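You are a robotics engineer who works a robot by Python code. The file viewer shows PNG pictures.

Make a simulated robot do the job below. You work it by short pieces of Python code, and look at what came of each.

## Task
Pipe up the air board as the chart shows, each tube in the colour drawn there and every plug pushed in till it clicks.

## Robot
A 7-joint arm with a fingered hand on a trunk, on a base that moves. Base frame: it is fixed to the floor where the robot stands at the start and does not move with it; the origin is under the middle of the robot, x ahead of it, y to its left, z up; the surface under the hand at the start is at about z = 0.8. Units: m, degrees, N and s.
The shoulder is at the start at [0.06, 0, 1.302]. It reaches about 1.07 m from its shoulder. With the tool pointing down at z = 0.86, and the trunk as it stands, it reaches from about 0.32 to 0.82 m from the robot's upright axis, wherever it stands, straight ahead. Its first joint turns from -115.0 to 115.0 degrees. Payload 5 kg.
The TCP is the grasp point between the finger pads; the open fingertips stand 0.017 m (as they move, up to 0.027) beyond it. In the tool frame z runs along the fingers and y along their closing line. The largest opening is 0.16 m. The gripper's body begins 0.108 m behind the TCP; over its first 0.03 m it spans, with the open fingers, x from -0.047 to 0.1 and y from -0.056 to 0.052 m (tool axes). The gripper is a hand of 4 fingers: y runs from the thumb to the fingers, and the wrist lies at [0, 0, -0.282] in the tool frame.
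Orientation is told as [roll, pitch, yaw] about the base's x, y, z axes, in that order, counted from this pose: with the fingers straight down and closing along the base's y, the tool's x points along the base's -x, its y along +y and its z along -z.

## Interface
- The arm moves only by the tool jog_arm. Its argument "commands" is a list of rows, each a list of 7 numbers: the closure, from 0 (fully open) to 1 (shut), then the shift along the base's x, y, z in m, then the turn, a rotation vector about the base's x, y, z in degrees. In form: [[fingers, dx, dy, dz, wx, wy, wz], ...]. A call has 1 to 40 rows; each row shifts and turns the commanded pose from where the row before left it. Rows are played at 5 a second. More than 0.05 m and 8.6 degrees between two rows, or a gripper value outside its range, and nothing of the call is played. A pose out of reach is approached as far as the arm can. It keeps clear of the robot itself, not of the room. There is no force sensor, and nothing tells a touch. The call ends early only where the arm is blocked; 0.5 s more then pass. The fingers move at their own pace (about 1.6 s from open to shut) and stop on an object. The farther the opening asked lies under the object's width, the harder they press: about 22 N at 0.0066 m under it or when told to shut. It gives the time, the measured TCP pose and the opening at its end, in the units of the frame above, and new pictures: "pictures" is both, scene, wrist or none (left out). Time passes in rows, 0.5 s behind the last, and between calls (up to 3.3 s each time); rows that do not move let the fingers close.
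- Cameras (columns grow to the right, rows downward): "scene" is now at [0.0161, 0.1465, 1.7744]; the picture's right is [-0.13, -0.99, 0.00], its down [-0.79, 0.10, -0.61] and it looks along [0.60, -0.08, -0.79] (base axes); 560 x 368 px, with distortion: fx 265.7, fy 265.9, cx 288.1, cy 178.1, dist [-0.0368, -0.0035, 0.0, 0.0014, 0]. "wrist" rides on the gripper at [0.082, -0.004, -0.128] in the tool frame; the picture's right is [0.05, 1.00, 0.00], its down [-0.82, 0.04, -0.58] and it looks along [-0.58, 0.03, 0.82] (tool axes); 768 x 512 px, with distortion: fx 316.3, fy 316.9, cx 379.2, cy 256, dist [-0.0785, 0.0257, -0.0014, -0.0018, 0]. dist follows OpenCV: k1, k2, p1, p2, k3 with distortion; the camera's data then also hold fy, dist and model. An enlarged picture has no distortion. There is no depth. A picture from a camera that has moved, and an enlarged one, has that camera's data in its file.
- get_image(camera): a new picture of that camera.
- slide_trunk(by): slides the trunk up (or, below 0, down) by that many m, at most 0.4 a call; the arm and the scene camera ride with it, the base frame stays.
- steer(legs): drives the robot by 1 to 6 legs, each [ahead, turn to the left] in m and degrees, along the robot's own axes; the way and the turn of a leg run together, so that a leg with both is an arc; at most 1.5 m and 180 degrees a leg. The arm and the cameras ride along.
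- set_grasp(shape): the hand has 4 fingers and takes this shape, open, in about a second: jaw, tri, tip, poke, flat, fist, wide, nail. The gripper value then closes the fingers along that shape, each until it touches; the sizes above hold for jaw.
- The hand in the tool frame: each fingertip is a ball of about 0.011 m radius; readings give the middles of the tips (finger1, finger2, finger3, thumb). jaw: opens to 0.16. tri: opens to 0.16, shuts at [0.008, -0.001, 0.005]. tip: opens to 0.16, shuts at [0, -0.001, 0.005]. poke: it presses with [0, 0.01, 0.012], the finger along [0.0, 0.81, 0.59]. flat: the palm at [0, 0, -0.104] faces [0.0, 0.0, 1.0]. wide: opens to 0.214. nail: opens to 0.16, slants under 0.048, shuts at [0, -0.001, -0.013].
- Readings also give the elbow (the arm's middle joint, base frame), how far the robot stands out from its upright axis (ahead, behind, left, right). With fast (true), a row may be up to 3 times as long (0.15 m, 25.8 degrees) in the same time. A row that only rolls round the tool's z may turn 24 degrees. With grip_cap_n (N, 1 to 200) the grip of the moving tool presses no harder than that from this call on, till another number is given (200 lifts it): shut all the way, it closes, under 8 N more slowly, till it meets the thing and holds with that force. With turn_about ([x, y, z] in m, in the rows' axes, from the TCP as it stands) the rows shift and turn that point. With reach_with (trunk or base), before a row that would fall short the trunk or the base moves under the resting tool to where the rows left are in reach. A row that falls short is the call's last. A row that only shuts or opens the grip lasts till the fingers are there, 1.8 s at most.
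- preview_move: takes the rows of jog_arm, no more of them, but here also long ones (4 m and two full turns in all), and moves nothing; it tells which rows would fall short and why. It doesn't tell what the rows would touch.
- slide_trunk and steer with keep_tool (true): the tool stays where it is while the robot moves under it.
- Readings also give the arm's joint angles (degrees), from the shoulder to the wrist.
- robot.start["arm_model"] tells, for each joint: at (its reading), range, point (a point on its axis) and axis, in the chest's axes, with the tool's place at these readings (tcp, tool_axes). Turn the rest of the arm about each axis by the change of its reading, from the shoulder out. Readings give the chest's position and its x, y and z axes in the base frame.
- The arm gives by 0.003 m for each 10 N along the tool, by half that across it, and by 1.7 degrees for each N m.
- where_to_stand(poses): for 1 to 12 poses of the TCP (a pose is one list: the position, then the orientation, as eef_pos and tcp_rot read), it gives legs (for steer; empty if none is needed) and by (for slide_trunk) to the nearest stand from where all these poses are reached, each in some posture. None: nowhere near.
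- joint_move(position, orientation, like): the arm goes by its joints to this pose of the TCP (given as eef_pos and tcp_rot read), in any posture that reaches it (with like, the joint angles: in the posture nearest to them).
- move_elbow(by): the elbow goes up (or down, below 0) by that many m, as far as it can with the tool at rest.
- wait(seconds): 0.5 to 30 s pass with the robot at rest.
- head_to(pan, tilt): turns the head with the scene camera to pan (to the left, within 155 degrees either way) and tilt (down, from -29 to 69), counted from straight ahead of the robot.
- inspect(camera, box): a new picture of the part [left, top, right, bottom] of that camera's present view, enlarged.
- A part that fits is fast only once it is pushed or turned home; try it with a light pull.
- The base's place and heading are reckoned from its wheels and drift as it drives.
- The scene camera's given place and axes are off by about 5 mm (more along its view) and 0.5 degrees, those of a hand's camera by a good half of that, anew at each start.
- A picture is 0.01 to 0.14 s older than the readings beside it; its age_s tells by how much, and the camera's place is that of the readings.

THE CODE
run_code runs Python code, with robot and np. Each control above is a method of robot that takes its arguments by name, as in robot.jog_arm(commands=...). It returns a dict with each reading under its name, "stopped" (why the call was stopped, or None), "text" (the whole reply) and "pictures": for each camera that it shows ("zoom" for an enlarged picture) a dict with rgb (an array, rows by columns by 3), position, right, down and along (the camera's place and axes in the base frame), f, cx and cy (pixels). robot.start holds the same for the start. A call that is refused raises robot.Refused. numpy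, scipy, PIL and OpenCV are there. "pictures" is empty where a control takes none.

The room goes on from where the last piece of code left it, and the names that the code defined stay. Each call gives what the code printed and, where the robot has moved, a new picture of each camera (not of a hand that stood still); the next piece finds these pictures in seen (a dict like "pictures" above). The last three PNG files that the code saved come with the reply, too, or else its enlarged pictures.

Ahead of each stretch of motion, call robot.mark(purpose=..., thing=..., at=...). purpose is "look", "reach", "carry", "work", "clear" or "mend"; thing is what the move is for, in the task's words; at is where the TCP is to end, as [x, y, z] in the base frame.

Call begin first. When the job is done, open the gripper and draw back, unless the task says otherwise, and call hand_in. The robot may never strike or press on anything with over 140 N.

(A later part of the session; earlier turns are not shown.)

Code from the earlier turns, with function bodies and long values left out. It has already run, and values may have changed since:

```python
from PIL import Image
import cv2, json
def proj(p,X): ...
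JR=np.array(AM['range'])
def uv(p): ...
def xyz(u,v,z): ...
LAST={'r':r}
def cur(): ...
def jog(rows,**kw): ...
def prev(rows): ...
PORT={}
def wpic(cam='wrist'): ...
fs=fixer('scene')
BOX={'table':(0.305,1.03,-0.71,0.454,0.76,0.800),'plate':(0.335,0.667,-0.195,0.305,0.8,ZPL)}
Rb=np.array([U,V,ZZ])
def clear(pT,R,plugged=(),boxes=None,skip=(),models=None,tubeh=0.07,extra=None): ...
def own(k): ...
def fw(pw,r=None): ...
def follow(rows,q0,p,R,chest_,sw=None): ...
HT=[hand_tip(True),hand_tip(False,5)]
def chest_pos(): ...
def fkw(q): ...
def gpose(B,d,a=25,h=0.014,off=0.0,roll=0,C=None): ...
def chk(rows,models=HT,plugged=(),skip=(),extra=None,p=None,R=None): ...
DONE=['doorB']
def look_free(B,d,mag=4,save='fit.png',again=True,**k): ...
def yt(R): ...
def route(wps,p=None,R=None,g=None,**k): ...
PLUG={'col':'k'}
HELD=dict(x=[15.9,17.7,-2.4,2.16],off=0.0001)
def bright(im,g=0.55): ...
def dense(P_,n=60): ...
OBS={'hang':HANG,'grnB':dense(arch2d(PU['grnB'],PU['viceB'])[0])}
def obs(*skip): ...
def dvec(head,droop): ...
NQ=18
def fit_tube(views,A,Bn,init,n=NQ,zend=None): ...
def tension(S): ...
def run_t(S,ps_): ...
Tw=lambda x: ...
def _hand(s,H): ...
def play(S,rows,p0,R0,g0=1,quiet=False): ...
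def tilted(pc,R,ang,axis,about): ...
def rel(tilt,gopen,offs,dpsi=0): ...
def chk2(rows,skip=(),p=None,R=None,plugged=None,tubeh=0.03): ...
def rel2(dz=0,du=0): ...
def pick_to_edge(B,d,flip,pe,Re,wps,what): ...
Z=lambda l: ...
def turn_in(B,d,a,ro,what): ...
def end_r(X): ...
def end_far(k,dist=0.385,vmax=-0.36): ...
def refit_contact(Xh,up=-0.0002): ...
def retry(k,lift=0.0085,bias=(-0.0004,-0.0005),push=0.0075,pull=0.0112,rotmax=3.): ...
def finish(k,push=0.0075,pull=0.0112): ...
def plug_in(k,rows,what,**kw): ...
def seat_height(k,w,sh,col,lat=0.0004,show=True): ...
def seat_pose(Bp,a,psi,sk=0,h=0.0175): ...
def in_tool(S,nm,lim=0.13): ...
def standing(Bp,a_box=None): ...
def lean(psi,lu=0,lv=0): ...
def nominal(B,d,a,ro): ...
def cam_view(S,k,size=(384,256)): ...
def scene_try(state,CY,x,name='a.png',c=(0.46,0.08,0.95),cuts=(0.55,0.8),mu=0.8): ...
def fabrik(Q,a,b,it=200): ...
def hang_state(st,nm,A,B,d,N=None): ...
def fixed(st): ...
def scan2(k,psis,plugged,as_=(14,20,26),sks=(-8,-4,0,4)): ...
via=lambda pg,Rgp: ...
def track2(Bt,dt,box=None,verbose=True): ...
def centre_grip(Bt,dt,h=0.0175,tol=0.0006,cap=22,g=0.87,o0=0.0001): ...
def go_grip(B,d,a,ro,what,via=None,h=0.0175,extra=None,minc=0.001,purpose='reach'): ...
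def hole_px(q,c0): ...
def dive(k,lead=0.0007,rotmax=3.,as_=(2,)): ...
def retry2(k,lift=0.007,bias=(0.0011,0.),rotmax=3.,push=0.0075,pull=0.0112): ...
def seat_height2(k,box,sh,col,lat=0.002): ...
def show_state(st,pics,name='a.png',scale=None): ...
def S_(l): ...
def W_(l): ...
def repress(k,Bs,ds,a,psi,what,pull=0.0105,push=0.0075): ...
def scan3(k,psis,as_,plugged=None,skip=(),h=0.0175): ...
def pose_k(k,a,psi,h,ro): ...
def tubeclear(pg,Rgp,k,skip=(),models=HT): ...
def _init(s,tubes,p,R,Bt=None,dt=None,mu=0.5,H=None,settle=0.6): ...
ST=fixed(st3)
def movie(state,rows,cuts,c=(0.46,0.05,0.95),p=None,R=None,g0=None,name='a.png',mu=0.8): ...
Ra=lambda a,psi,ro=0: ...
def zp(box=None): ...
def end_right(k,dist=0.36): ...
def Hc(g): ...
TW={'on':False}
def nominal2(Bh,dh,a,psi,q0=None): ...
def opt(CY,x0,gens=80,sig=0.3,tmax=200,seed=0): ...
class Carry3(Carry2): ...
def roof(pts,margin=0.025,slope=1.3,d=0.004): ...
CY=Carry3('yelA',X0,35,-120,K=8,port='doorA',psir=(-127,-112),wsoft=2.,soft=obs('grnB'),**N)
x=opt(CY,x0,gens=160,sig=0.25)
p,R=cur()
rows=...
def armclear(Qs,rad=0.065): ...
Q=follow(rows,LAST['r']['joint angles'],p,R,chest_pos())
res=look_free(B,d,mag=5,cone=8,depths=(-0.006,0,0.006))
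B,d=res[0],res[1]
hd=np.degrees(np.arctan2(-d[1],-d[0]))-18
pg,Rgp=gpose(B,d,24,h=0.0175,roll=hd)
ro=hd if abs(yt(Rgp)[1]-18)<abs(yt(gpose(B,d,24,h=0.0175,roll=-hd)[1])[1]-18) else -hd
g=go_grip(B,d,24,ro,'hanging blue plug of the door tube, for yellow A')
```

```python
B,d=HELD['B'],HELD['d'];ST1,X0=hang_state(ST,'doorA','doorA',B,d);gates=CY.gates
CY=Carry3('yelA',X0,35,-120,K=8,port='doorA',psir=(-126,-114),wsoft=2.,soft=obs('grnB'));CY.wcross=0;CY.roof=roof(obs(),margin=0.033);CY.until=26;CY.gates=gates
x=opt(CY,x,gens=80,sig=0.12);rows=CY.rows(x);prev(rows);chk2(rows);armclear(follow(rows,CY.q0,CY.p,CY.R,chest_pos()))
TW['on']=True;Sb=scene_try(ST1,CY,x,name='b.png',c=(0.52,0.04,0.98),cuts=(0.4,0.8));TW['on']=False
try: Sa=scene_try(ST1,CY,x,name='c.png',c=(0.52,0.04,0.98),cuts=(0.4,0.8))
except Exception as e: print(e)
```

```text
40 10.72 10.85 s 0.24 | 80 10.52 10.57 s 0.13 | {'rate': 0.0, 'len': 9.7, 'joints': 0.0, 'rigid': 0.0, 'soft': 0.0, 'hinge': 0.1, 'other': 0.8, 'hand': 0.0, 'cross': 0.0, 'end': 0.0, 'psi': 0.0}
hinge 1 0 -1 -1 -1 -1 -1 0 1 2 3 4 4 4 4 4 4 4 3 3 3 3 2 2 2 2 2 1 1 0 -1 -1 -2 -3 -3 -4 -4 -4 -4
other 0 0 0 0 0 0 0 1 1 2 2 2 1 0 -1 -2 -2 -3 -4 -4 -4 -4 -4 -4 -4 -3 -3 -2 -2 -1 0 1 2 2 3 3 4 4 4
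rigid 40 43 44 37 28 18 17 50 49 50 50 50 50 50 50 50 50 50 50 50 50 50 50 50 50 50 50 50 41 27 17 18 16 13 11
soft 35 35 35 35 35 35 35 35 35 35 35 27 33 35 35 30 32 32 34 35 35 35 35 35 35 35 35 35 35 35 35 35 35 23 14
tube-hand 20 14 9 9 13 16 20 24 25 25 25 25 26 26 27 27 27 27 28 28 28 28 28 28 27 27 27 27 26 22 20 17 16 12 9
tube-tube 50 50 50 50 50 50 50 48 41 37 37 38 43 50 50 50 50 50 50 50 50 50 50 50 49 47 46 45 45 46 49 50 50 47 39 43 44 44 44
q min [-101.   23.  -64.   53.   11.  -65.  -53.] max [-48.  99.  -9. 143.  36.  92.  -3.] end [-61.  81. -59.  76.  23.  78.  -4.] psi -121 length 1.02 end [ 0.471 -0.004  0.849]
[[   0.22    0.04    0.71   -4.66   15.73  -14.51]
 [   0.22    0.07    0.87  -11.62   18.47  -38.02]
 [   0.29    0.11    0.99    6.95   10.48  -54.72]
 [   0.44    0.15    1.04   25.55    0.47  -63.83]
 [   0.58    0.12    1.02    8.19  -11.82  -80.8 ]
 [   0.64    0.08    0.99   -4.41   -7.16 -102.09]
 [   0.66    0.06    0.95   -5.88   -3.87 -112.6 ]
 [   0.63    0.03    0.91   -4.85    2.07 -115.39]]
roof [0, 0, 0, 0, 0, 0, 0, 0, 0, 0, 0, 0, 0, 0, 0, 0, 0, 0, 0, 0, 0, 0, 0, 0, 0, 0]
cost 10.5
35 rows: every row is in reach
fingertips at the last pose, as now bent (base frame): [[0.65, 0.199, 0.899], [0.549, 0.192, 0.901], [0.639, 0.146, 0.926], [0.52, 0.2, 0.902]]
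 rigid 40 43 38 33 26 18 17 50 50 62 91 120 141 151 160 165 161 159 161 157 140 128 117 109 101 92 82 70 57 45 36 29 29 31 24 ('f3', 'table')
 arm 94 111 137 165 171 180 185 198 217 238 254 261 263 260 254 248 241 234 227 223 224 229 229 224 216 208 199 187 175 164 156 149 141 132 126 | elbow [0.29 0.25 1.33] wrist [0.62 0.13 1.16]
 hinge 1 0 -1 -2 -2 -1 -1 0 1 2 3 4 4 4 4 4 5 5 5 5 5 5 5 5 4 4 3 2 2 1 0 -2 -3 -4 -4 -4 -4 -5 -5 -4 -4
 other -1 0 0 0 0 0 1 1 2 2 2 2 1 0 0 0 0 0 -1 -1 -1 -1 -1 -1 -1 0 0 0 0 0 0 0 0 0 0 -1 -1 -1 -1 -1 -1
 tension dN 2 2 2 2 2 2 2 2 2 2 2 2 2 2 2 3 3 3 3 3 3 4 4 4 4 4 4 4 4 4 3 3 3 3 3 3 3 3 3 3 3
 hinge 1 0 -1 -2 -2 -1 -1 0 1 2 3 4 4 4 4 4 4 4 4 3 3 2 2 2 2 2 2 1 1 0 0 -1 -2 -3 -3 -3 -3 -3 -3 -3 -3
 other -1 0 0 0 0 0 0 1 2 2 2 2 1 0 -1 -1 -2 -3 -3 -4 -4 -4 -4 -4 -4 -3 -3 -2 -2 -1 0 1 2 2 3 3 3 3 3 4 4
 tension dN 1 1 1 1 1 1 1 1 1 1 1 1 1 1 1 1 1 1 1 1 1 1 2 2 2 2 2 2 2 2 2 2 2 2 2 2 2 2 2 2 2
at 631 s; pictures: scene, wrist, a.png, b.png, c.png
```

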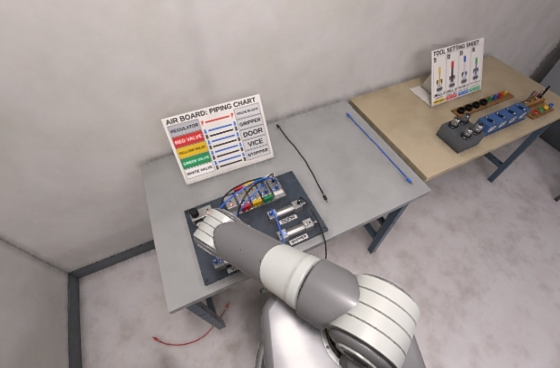

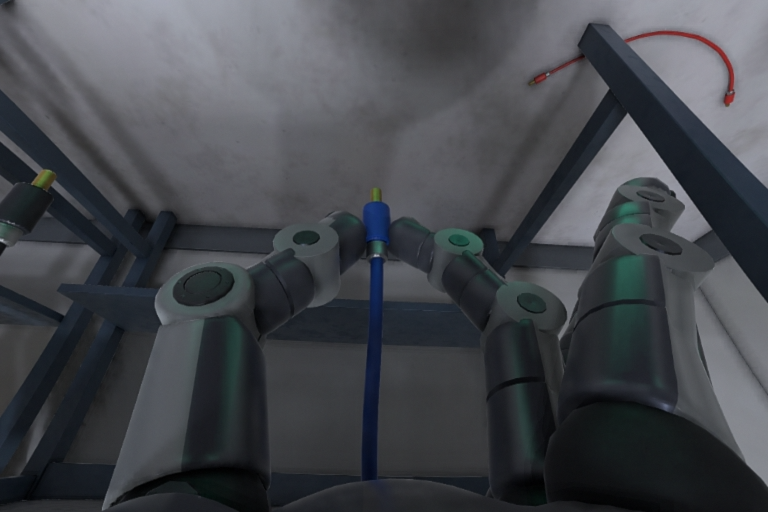

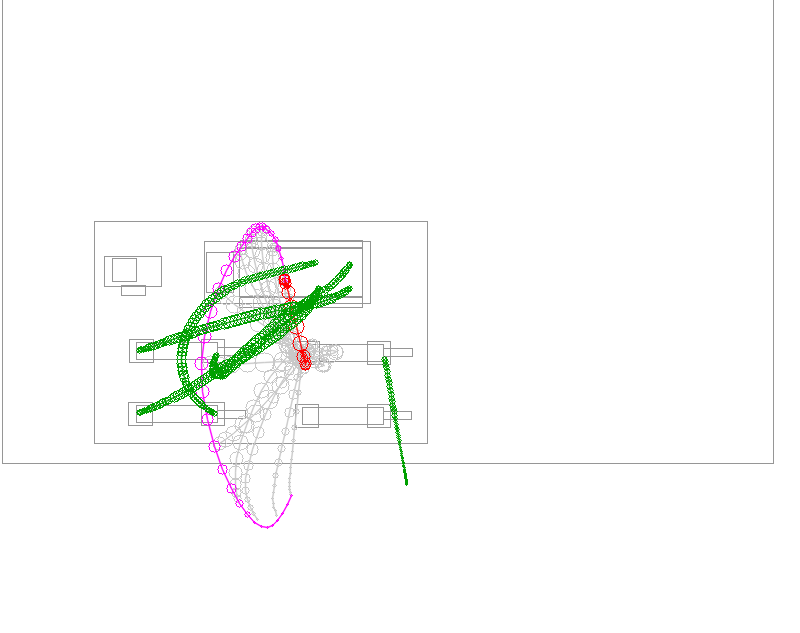

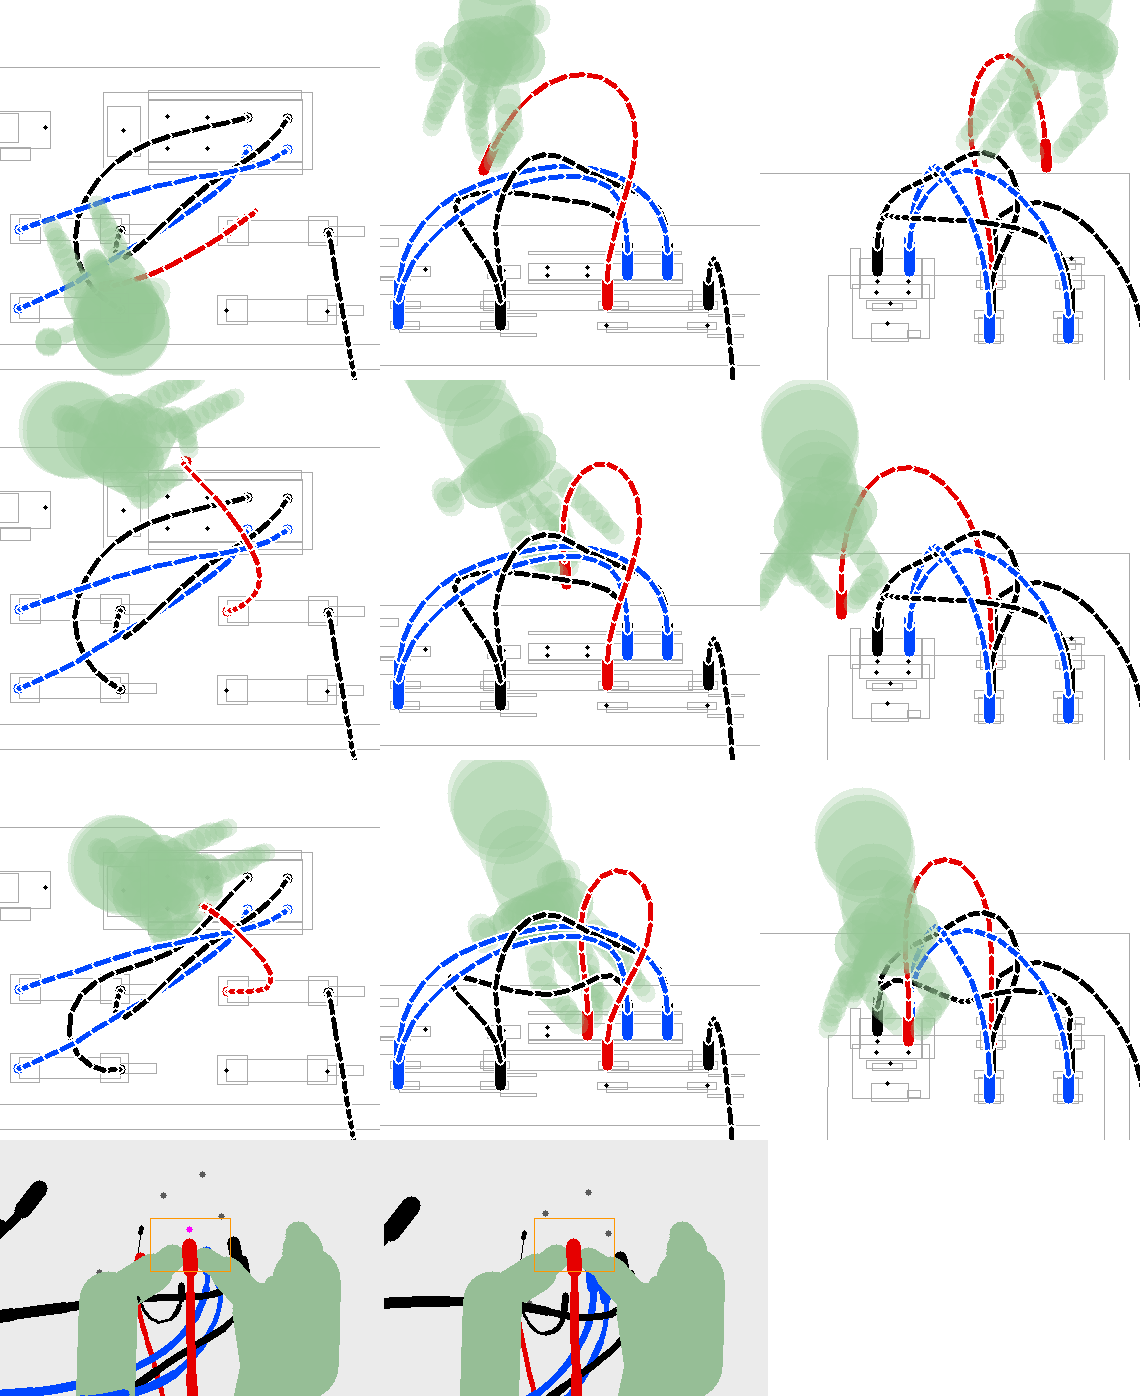

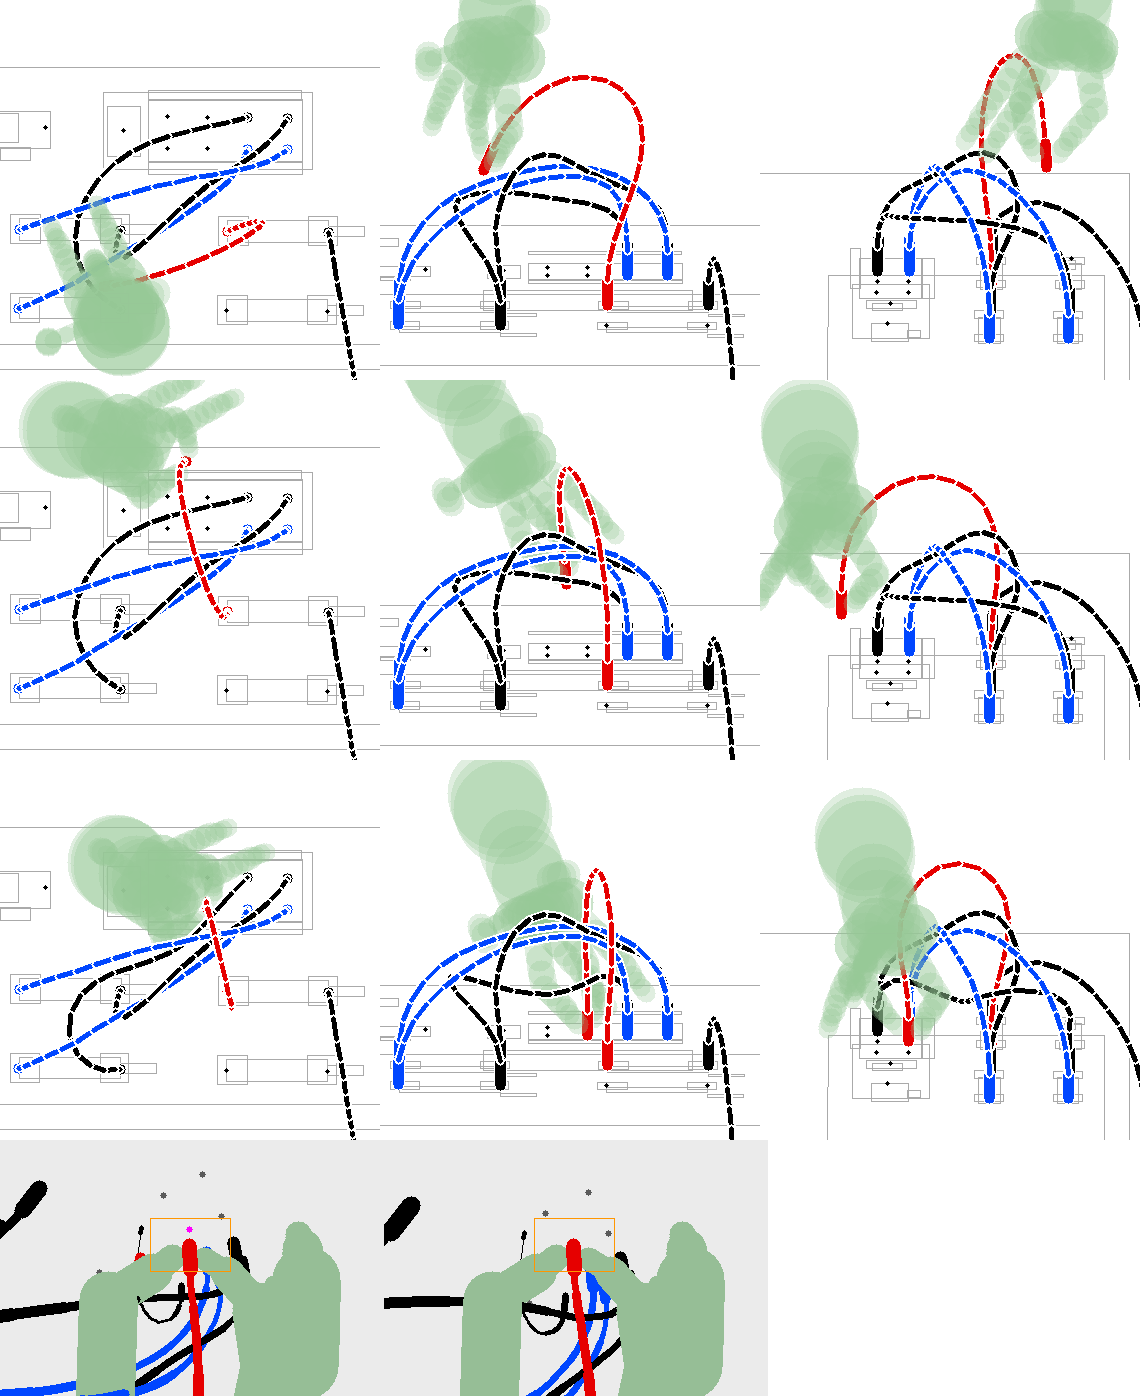

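```python
PLUG['col']='b'
ok=plug_in('yelA',rows,'blue plug into yellow valve A');print(ok,DONE)
```

```text
t 638.3 stop None uvz [0.5714 0.0225 0.9085] rot [2.6, -24.7, -104.7] open 0.0102 q [-60.7, 79.4, -56.7, 76.2, 20.3, 76.4, -1.6] chest [-0.0769, 0.0004, 1.2889]
t 638.3 sc 51 n [34, 44, 16] h 17.66 a 23.8 skew -2.9 y 1.33
seen ['yelA', 'redA', 'redB', 'yelB'] shift [0.8  0.19 1.47] sd [0.09 0.44 0.45] chi 1.9
tip-hole fwd 1.15 left -0.78 up 11.82 | tilt pin fwd 0.9 left -0.6 | gap 24.72
t 639.0 sc 55 n [36, 41, 13] h 17.51 a 24.2 skew -2.8 y 1.30
tip-hole fwd 0.39 left -0.75 up 3.56 | tilt pin fwd 0.5 left -0.4 | gap 16.45
t 640.1 sc 41 n [40, 14] h 17.18 a 23.2 skew -3.8 y 1.34
  (no tracking)
tip-hole fwd 0.51 left -0.04 up -5.20 | tilt pin fwd 1.5 left -1.5 | gap 7.69
t 641.4 sc 39 n [43, 9] h 15.96 a 25.1 skew -4.2 y 1.40
tip-hole fwd 0.45 left -0.30 up -14.39 | tilt pin fwd -0.3 left -1.7 | gap -1.49
t 642.6 sc 42 n [45, 14] h 17.28 a 24.1 skew -3.4 y 1.32
tip-hole fwd 1.00 left -0.15 up -14.62 | tilt pin fwd 0.7 left -1.1 | gap -1.72
pull: plug moved -0.23 mm, hand rose 1.11 mm; t 642.6
True ['doorB', 'grnB', 'viceB', 'viceA', 'whtB', 'stopB', 'whtA', 'grnA', 'stopA', 'doorA', 'yelA']
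at 643 s; pictures: scene, wrist, fit.png
```

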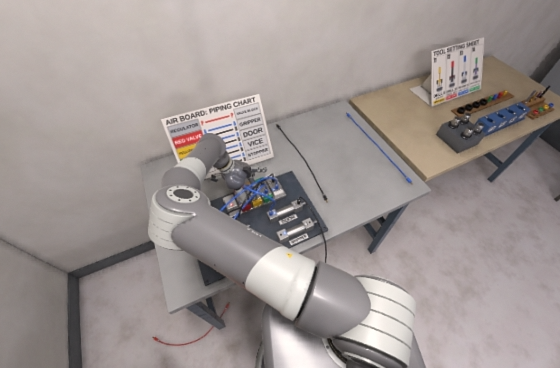

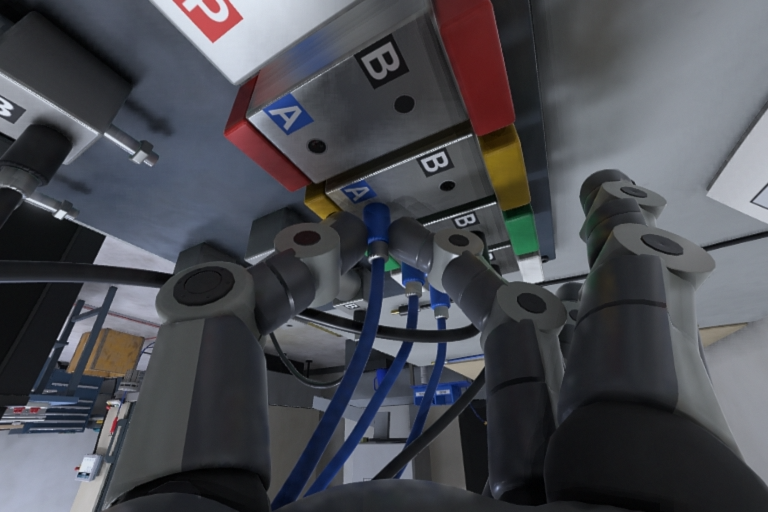

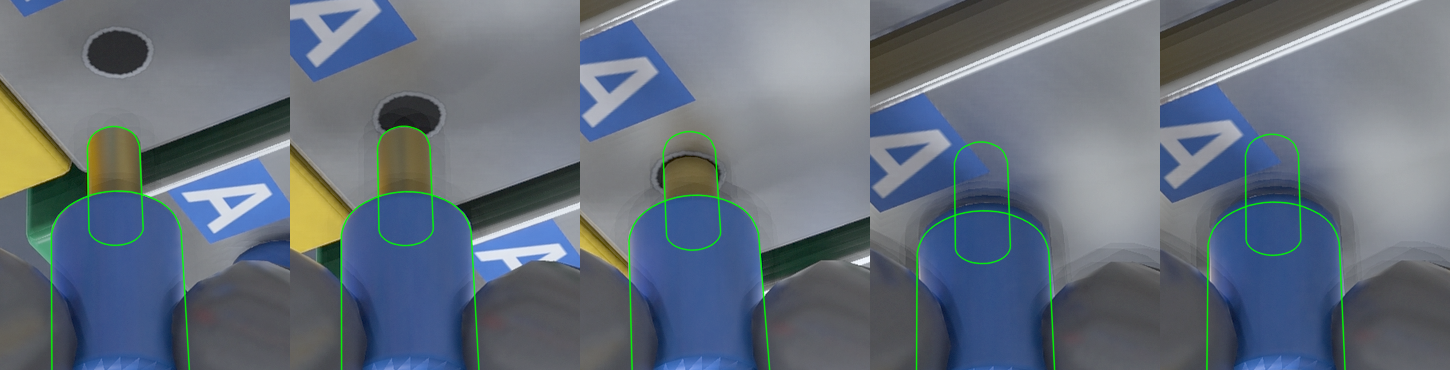

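```python
w=fw(wpic());zw=fw(robot.inspect(camera='wrist',box=[340,40,600,213])['pictures']['zoom'])
im=cv2.resize(bright(zw['rgb'],0.7),None,fx=1.5,fy=1.5);shy=LAST['Xh']-PORT['yelA'];print(shy*1e3)
def drawbox(im,q,b,sh,s=1.5,col=(0,255,0)):
    C=[Rb.T@np.array([b[i],b[j],b[k]],float)+sh for k in(4,5) for i,j in((0,2),(1,2),(1,3),(0,3))]
    for i,j in((4,5),(5,6),(6,7),(7,4)):
        pts=np.array([proj(q,C[i]+(C[j]-C[i])*t)*s for t in np.linspace(0,1,30) if (C[i]+(C[j]-C[i])*t-q['position'])@q['along']>0.03]);cv2.polylines(im,[pts.astype(np.int32)],False,col,1)
drawbox(im,zw,BOX['bcap'],shy)
for k in('yelB','redB','redA'): cv2.circle(im,tuple((proj(zw,PORT[k]+shy)*1.5).astype(int)),3,(255,0,0),-1)
Image.fromarray(im).save('a.png');print(JR)
pl=DONE
for psi in range(-164,-131,4):
    s=''
    for a in(20,26,32):
        for ro in(0,5):
            pg,Rgp=pose_k('yelB',a,psi,0.019,ro);c=clear(uv(pg)-[0,0,0.0015],Rgp,pl,skip=own('yelB'),models=HT[:1],tubeh=0.032);s+=' | %4.1f %-5s %-5s'%(c[0]*1e3,c[1],str(c[2])[-5:])
    print(psi,s)
```

```text
[ 2.0003 -0.7325  0.1971]
[[-112.  112.]
 [ -18.  155.]
 [-147.  147.]
 [   2.  147.]
 [-164.  164.]
 [-164.  164.]
 [-172.  172.]]
-164  | -10.5 f3     whtB | -6.1 f3     whtB | -9.7 f3     whtB | -3.4 f3     whtB | -7.1 f3     whtB | -0.8 f3     whtB
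-160  | -5.3 f3     whtB | -2.7 f3     whtB | -4.3 f3     whtB | -0.3 f3     whtB | -2.4 f3     whtB |  2.3 f3     whtB
-156  |  0.9 f3     whtB |  2.2 f3     whtB |  2.3 f3     whtB |  3.9 f2    bcap  |  2.8 f2    bcap  |  4.0 f2    bcap 
-152  |  2.4 f2    bcap  |  3.0 f2    bcap  |  2.5 f2    bcap  |  3.1 f2    bcap  |  2.3 f2    bcap  |  3.1 f2    bcap 
-148  |  1.6 f2    bcap  |  2.2 f2    bcap  |  1.7 f2    bcap  |  2.3 f2    bcap  |  1.8 f2    bcap  |  2.3 f2    bcap 
-144  |  0.9 f2    bcap  |  1.5 f2    bcap  |  0.9 f2    bcap  |  1.5 f2    bcap  |  1.0 f2    bcap  |  1.6 f2    bcap 
-140  |  0.2 f2    bcap  |  0.8 f2    bcap  |  0.2 f2    bcap  |  0.8 f2    bcap  |  0.3 f2    bcap  |  0.9 f2    bcap 
-136  | -0.5 f2    bcap  |  0.2 f2    bcap  | -0.4 f2    bcap  |  0.2 f2    bcap  | -0.4 f2    bcap  |  0.3 f2    bcap 
-132  | -1.1 f2    bcap  | -0.3 f2    bcap  | -1.0 f2    bcap  | -0.3 f2    bcap  | -1.0 f2    bcap  | -0.3 f2    bcap
at 643 s; pictures: a.png
```

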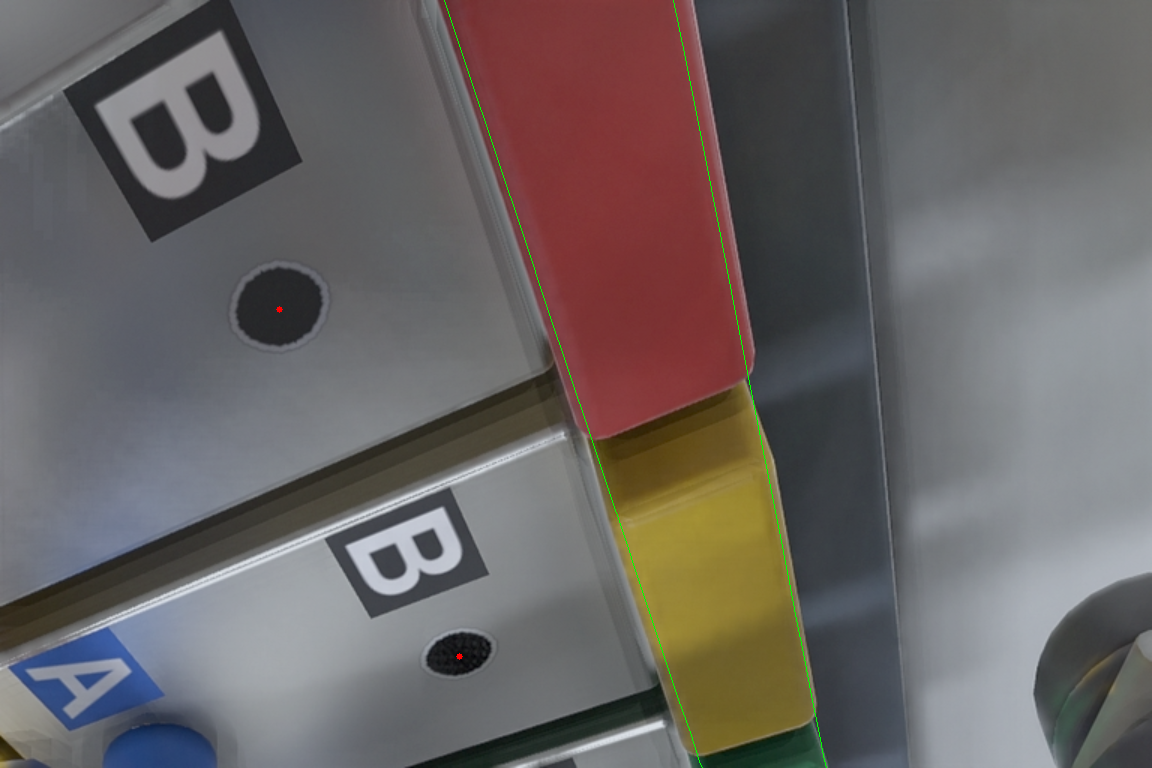

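```python
zs=fs(robot.inspect(camera='scene',box=[205,155,325,234])['pictures']['zoom'])
sb=Sb.state();sa=Sa.state()
show_state({'twist':sb['doorA'],'free':sa['doorA'],'grnB':sb['grnB']},[zs,w])
```

```text
at 643 s; pictures: a.png
```

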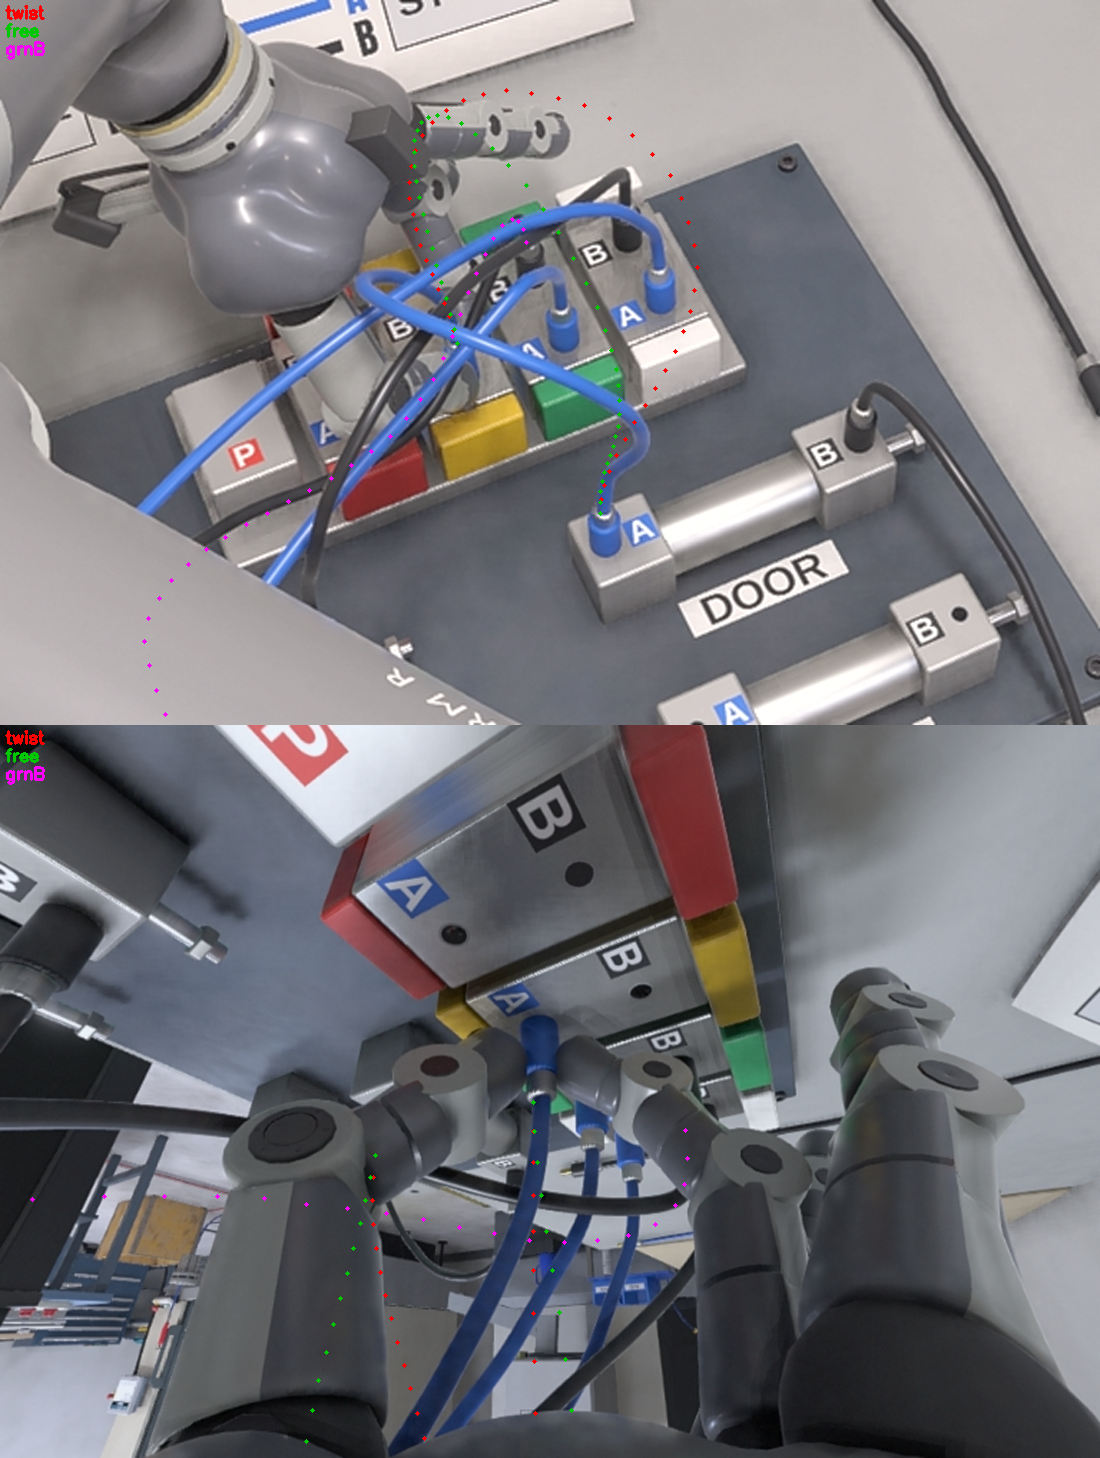

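```python
Q=fit_tube([(zs,S_([(603,510),(608,475),(635,455),(640,425),(610,395),(550,365),(480,340),(410,318),(372,298),(365,280),(385,275),(430,290),(455,315)])),(w,W_([(541,1105),(535,1180),(515,1260),(480,1335),(440,1395),(400,1445)]))],'doorA','yelA',sa['doorA'][2]*[1,1,1]-np.outer(np.sin(np.linspace(0,np.pi,NQ+1))**2,[0.05,-0.02,0.04]));print(Q.round(3)[::2])
QB=fit_tube([(zs,S_([(497,265),(478,310),(450,380),(420,430),(330,485),(260,508),(200,545)])),(w,W_([(685,1195),(640,1210),(560,1205),(480,1188),(430,1172),(230,1125),(100,1115),(5,1115)]))],'grnB','viceB',sb['grnB'][2]);print(QB.round(3)[::2])
st4=dict(ST,doorA=('doorA','yelA',Q),grnB=('grnB','viceB',QB));show_state(st4,[zs,w])
```

```text
fit cost 27.0
[[ 0.471 -0.004  0.881]
 [ 0.461 -0.012  0.93 ]
 [ 0.446 -0.015  0.978]
 [ 0.447  0.007  1.024]
 [ 0.474  0.04   1.05 ]
 [ 0.517  0.066  1.049]
 [ 0.556  0.081  1.019]
 [ 0.58   0.073  0.975]
 [ 0.581  0.046  0.933]
 [ 0.57   0.02   0.891]]
fit cost 34.7
[[ 0.607 -0.029  0.891]
 [ 0.583 -0.008  0.926]
 [ 0.546  0.025  0.916]
 [ 0.52   0.067  0.908]
 [ 0.509  0.115  0.921]
 [ 0.491  0.155  0.946]
 [ 0.451  0.176  0.969]
 [ 0.402  0.166  0.965]
 [ 0.378  0.14   0.929]
 [ 0.377  0.124  0.881]]
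at 643 s; pictures: a.png
```

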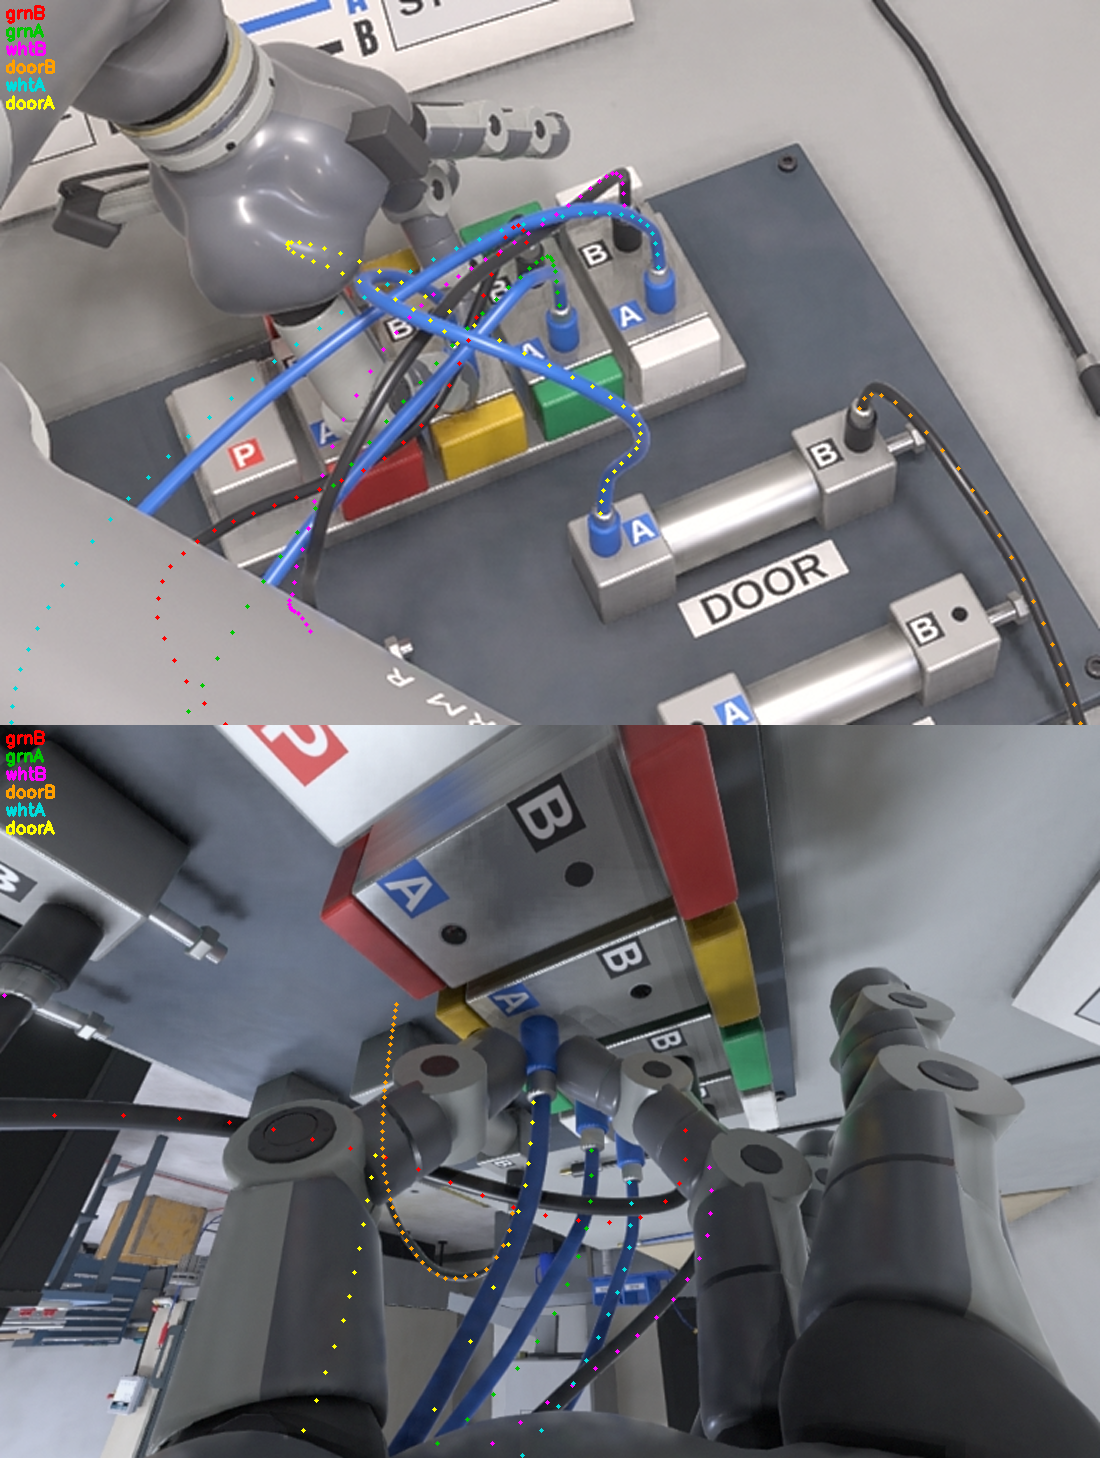

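```python
p,R=cur();p0=p+[0,0,-0.004];f=R[:,2]*[1,1,0];f/=np.linalg.norm(f)
Bk=xyz(0.265,-0.162,0.56)
out=[(p0-0.028*f+[0,0,0.012],R,0.85),(xyz(0.625,0.075,0.925),R,0.85),(xyz(0.655,0.07,1.0),lean(-110,-5,-15),0.8)]
end=[(xyz(0.245,-0.165,0.82),lean(0,4,0),0.6),(xyz(0.235,-0.163,0.70),lean(0,15,0),0.6),(xyz(0.24,-0.162,0.612),lean(0,22,0),0.6)]
opts={'right':[(xyz(0.645,-0.08,1.045),lean(-85,0,-12),0.7),(xyz(0.52,-0.19,1.04),lean(-50,0,-8),0.6),(xyz(0.33,-0.18,0.98),lean(-15,-5,-3),0.6)],
'over':[(xyz(0.62,0.04,1.12),lean(-90,0,-15),0.7),(xyz(0.48,-0.07,1.13),lean(-55,5,-15),0.6),(xyz(0.32,-0.15,0.99),lean(-15,-5,-5),0.6)]}
RW={}
for k_,mid in opts.items():
    rows=[[0.86,0,0,-0.004,0,0,0]]+route(out+mid+end,p=p0,R=R,g=0.86,step=0.042,rstep=8);RW[k_]=rows;print(k_);prev(rows);Qs=follow(rows,LAST['r']['joint angles'],p,R,chest_pos());print(Qs.round(0)[::4].astype(int),Qs[-1].round(0))
```

```text
right
30 rows: every row is in reach
fingertips at the last pose, as now bent (base frame): [[0.222, 0.008, 0.6], [0.277, -0.066, 0.609], [0.271, 0.032, 0.627], [0.285, -0.095, 0.612]]
[[ -60   83  -56   74   23   75    0    1]
 [ -56   78  -57   60   15   89   -6    1]
 [ -48   63  -52   73   16   74  -38    1]
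 [ -36   50  -44   92   15   58  -76    1]
 [ -27   36  -35  114   12   44 -108    1]
 [  -9   34  -19  134   19   20 -135    1]
 [  33   59   12  137   23  -24 -146    1]
 [  53   92   13  120    2  -46 -142    1]] [  55.   96.   13.  117.   -1.  -46. -142.    1.]
over
30 rows: every row is in reach
fingertips at the last pose, as now bent (base frame): [[0.222, 0.008, 0.601], [0.276, -0.065, 0.609], [0.271, 0.033, 0.628], [0.285, -0.094, 0.612]]
[[ -60   83  -56   74   23   75    0    1]
 [ -55   78  -57   59   15   88   -6    1]
 [ -60   56  -57   77    9   80  -33    1]
 [ -66   35  -58  110    6   53  -59    1]
 [ -51   25  -49  127    3   41  -93    1]
 [ -15   33  -22  136   21   19 -132    1]
 [  33   59   12  137   23  -23 -146    1]
 [  53   92   13  120    2  -46 -142    1]] [  55.   96.   13.  117.   -1.  -46. -142.    1.]
at 643 s; pictures: scene, wrist
```

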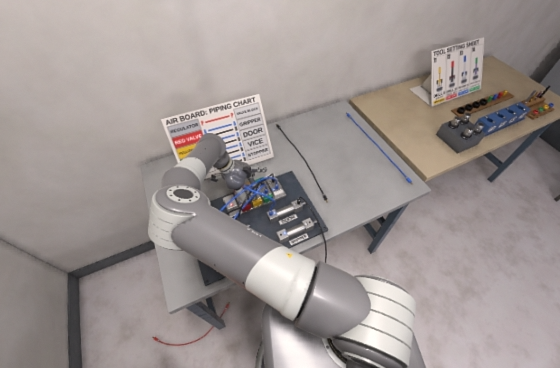

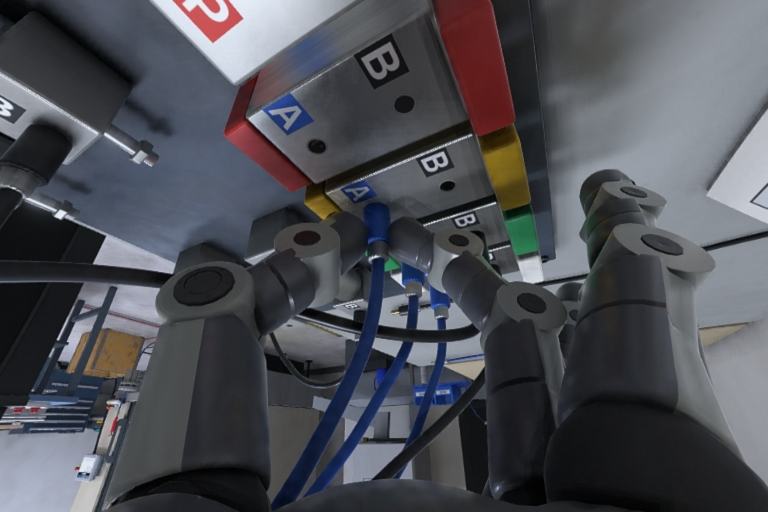

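```python
rows=[[0.86,0,0,-0.004,0,0,0]]+route([(p0-0.028*f+[0,0,0.012],R,0.85),(xyz(0.63,0.075,0.925),R,0.85),(xyz(0.665,0.06,1.0),lean(-112,-8,-15),0.8)],p=p0,R=R,g=0.86,step=0.03,rstep=7)
t=prev(rows);c=chk2(rows);chk(rows,extra=obs('grnB'))
if 'every row' in t and c>0.003:
    robot.mark(purpose='clear',thing='let go of the yellow A plug and draw back behind the valves',at=list(map(float,xyz(0.665,0.06,1.0))))
    r=jog(rows,grip_cap_n=22);w=fw(wpic());zs=fs(robot.inspect(camera='scene',box=[195,150,325,235])['pictures']['zoom']);show_state(st4,[zs,w])
```

```text
9 rows: every row is in reach
fingertips at the last pose, as now bent (base frame): [[0.715, 0.284, 0.988], [0.627, 0.261, 0.997], [0.72, 0.228, 1.01], [0.597, 0.264, 1.001]]
 rigid 0 4 16 18 33 54 77 90 91 ('thumb', 'valves')
0 4 16 18 32 53 69 79 86 ('thumb', 'valves')
t 644.9 stop None uvz [0.6654 0.0626 1.0025] rot [-1.9, -16.7, -93.8] open 0.0309 q [-50.3, 75.3, -55.7, 54.1, 12.3, 93.6, -14.0] chest [-0.0762, 0.0011, 1.2907]
at 645 s; pictures: scene, wrist, a.png
```

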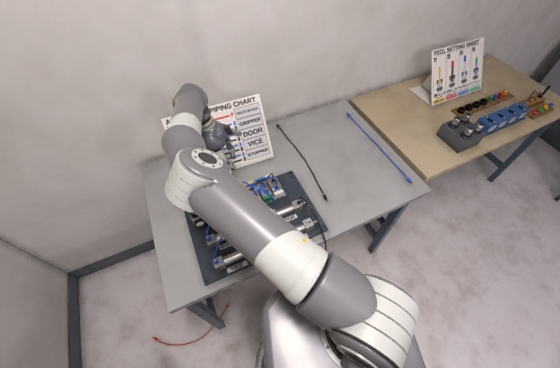

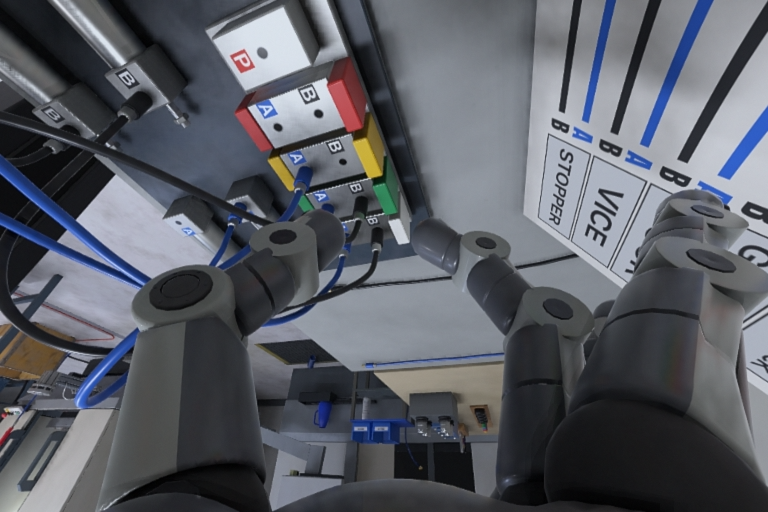

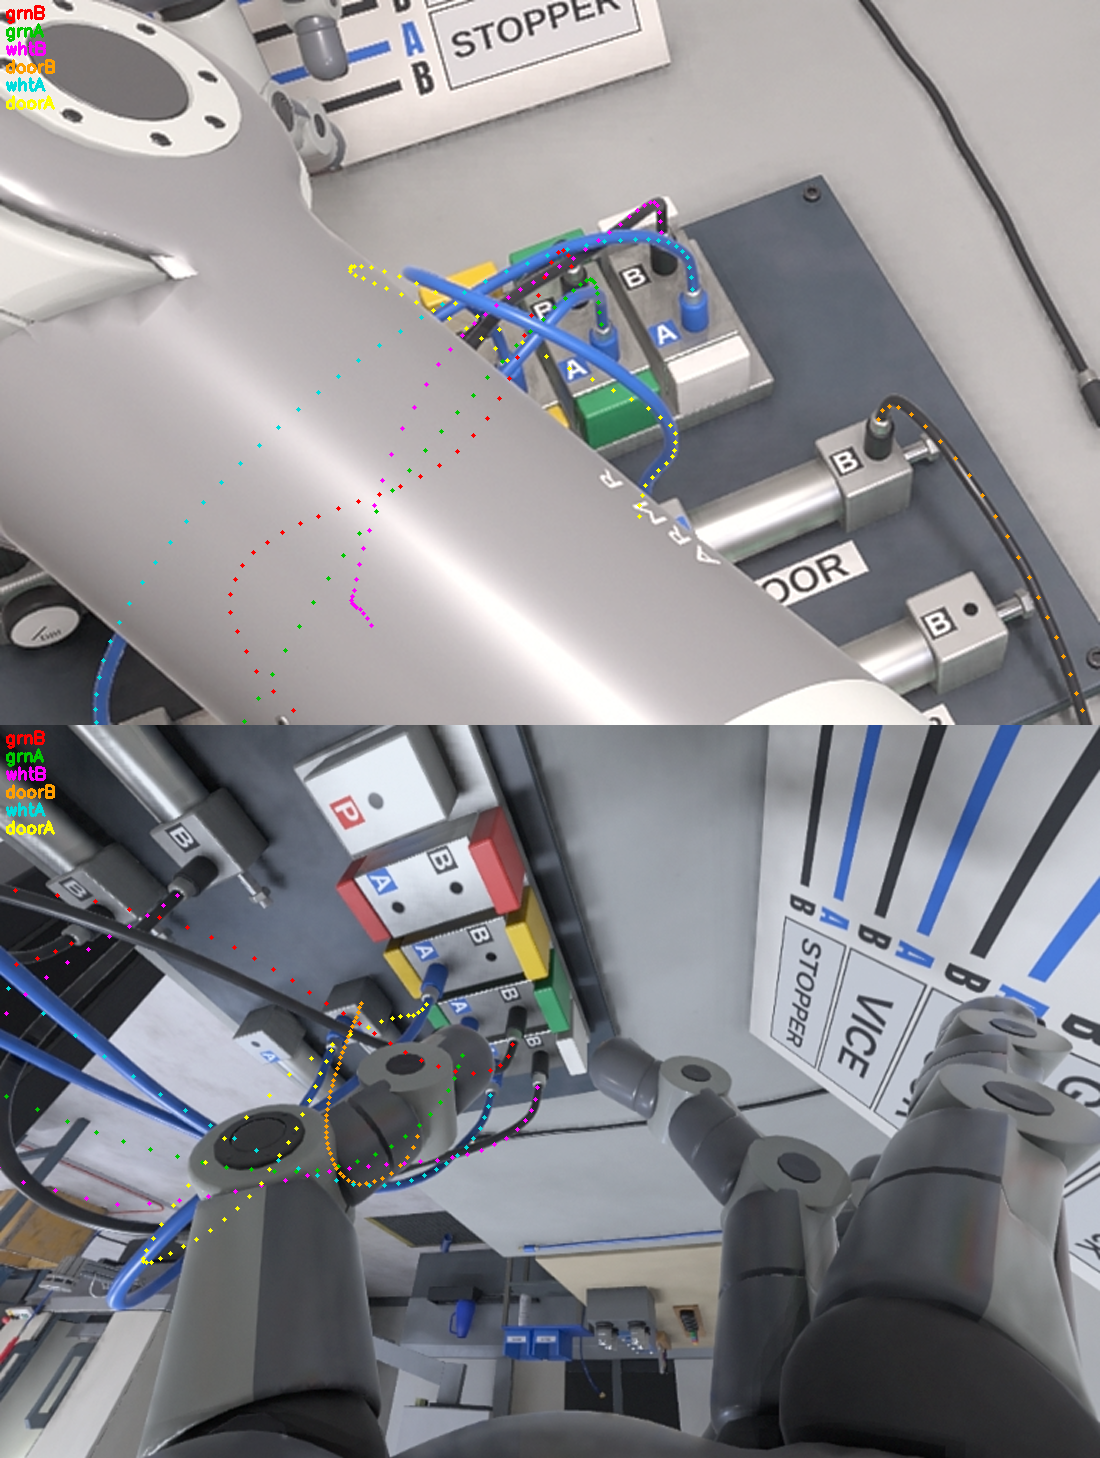

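```python
Wb=w;PKb={'doorA':[(430,995),(415,1025),(395,1045),(350,1085),(325,1105),(190,1200),(150,1245),(120,1285),(118,1300),(140,1297),(178,1268),(333,1045),(325,1075),(305,1100)],'grnB':[(360,1050),(300,1020),(200,968),(100,925),(5,895),(515,1045),(500,1075)],'whtA':[(5,955),(80,1020),(150,1085),(210,1130),(490,1095),(470,1140),(430,1175),(380,1188)],'grnA':[(5,1035),(100,1080),(195,1125)],'whtB':[(175,895),(120,945),(60,1000),(20,1060),(5,1130),(30,1185),(90,1215),(150,1228),(540,1085),(520,1125),(470,1150),(420,1165)]}
Q=fit_tube([(zs,S_([(645,490),(668,455),(668,420),(630,375),(560,335),(480,298),(410,273),(495,335),(505,365)])),(w,W_(PKb['doorA']))],'doorA','yelA',Q);print(Q.round(3)[::2]);st4['doorA']=('doorA','yelA',Q);OBS['doorA']=dense(Q,80)[4:-4]
p,R=cur()
rows=route([(xyz(0.655,-0.08,1.035),lean(-88,0,-12),0.7),(xyz(0.53,-0.20,1.035),lean(-52,0,-8),0.6),(xyz(0.33,-0.185,0.98),lean(-15,-5,-3),0.6)]+end,step=0.042,rstep=8)
t=prev(rows);c=chk(rows,extra=obs('hang'),plugged=DONE);chk(rows,extra=OBS['hang']);Qs=follow(rows,LAST['r']['joint angles'],p,R,chest_pos());armclear(Qs)
```

```text
fit cost 18.2
[[ 0.471 -0.004  0.881]
 [ 0.461 -0.01   0.931]
 [ 0.446 -0.014  0.979]
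 [ 0.444 -0.001  1.028]
 [ 0.464  0.03   1.062]
 [ 0.503  0.061  1.063]
 [ 0.541  0.068  1.03 ]
 [ 0.562  0.052  0.987]
 [ 0.568  0.032  0.94 ]
 [ 0.57   0.02   0.891]]
24 rows: every row is in reach
fingertips at the last pose, as now bent (base frame): [[0.208, 0.027, 0.615], [0.273, -0.056, 0.607], [0.261, 0.044, 0.637], [0.289, -0.108, 0.609]]
64 74 83 83 91 107 94 83 75 60 72 50 60 66 81 63 62 33 22 27 35 47 60 62 ('f3', 'table')
92 98 109 122 139 149 139 139 141 114 85 73 55 52 58 59 53 33 22 27 33 29 24 21 ('f2', 'tube')
 arm 204 211 218 225 232 240 248 255 256 253 247 241 235 230 223 216 214 195 174 158 145 132 121 117 | elbow [ 0.11 -0.36  1.22] wrist [ 0.13 -0.16  0.87]
at 645 s; pictures: scene, wrist
```

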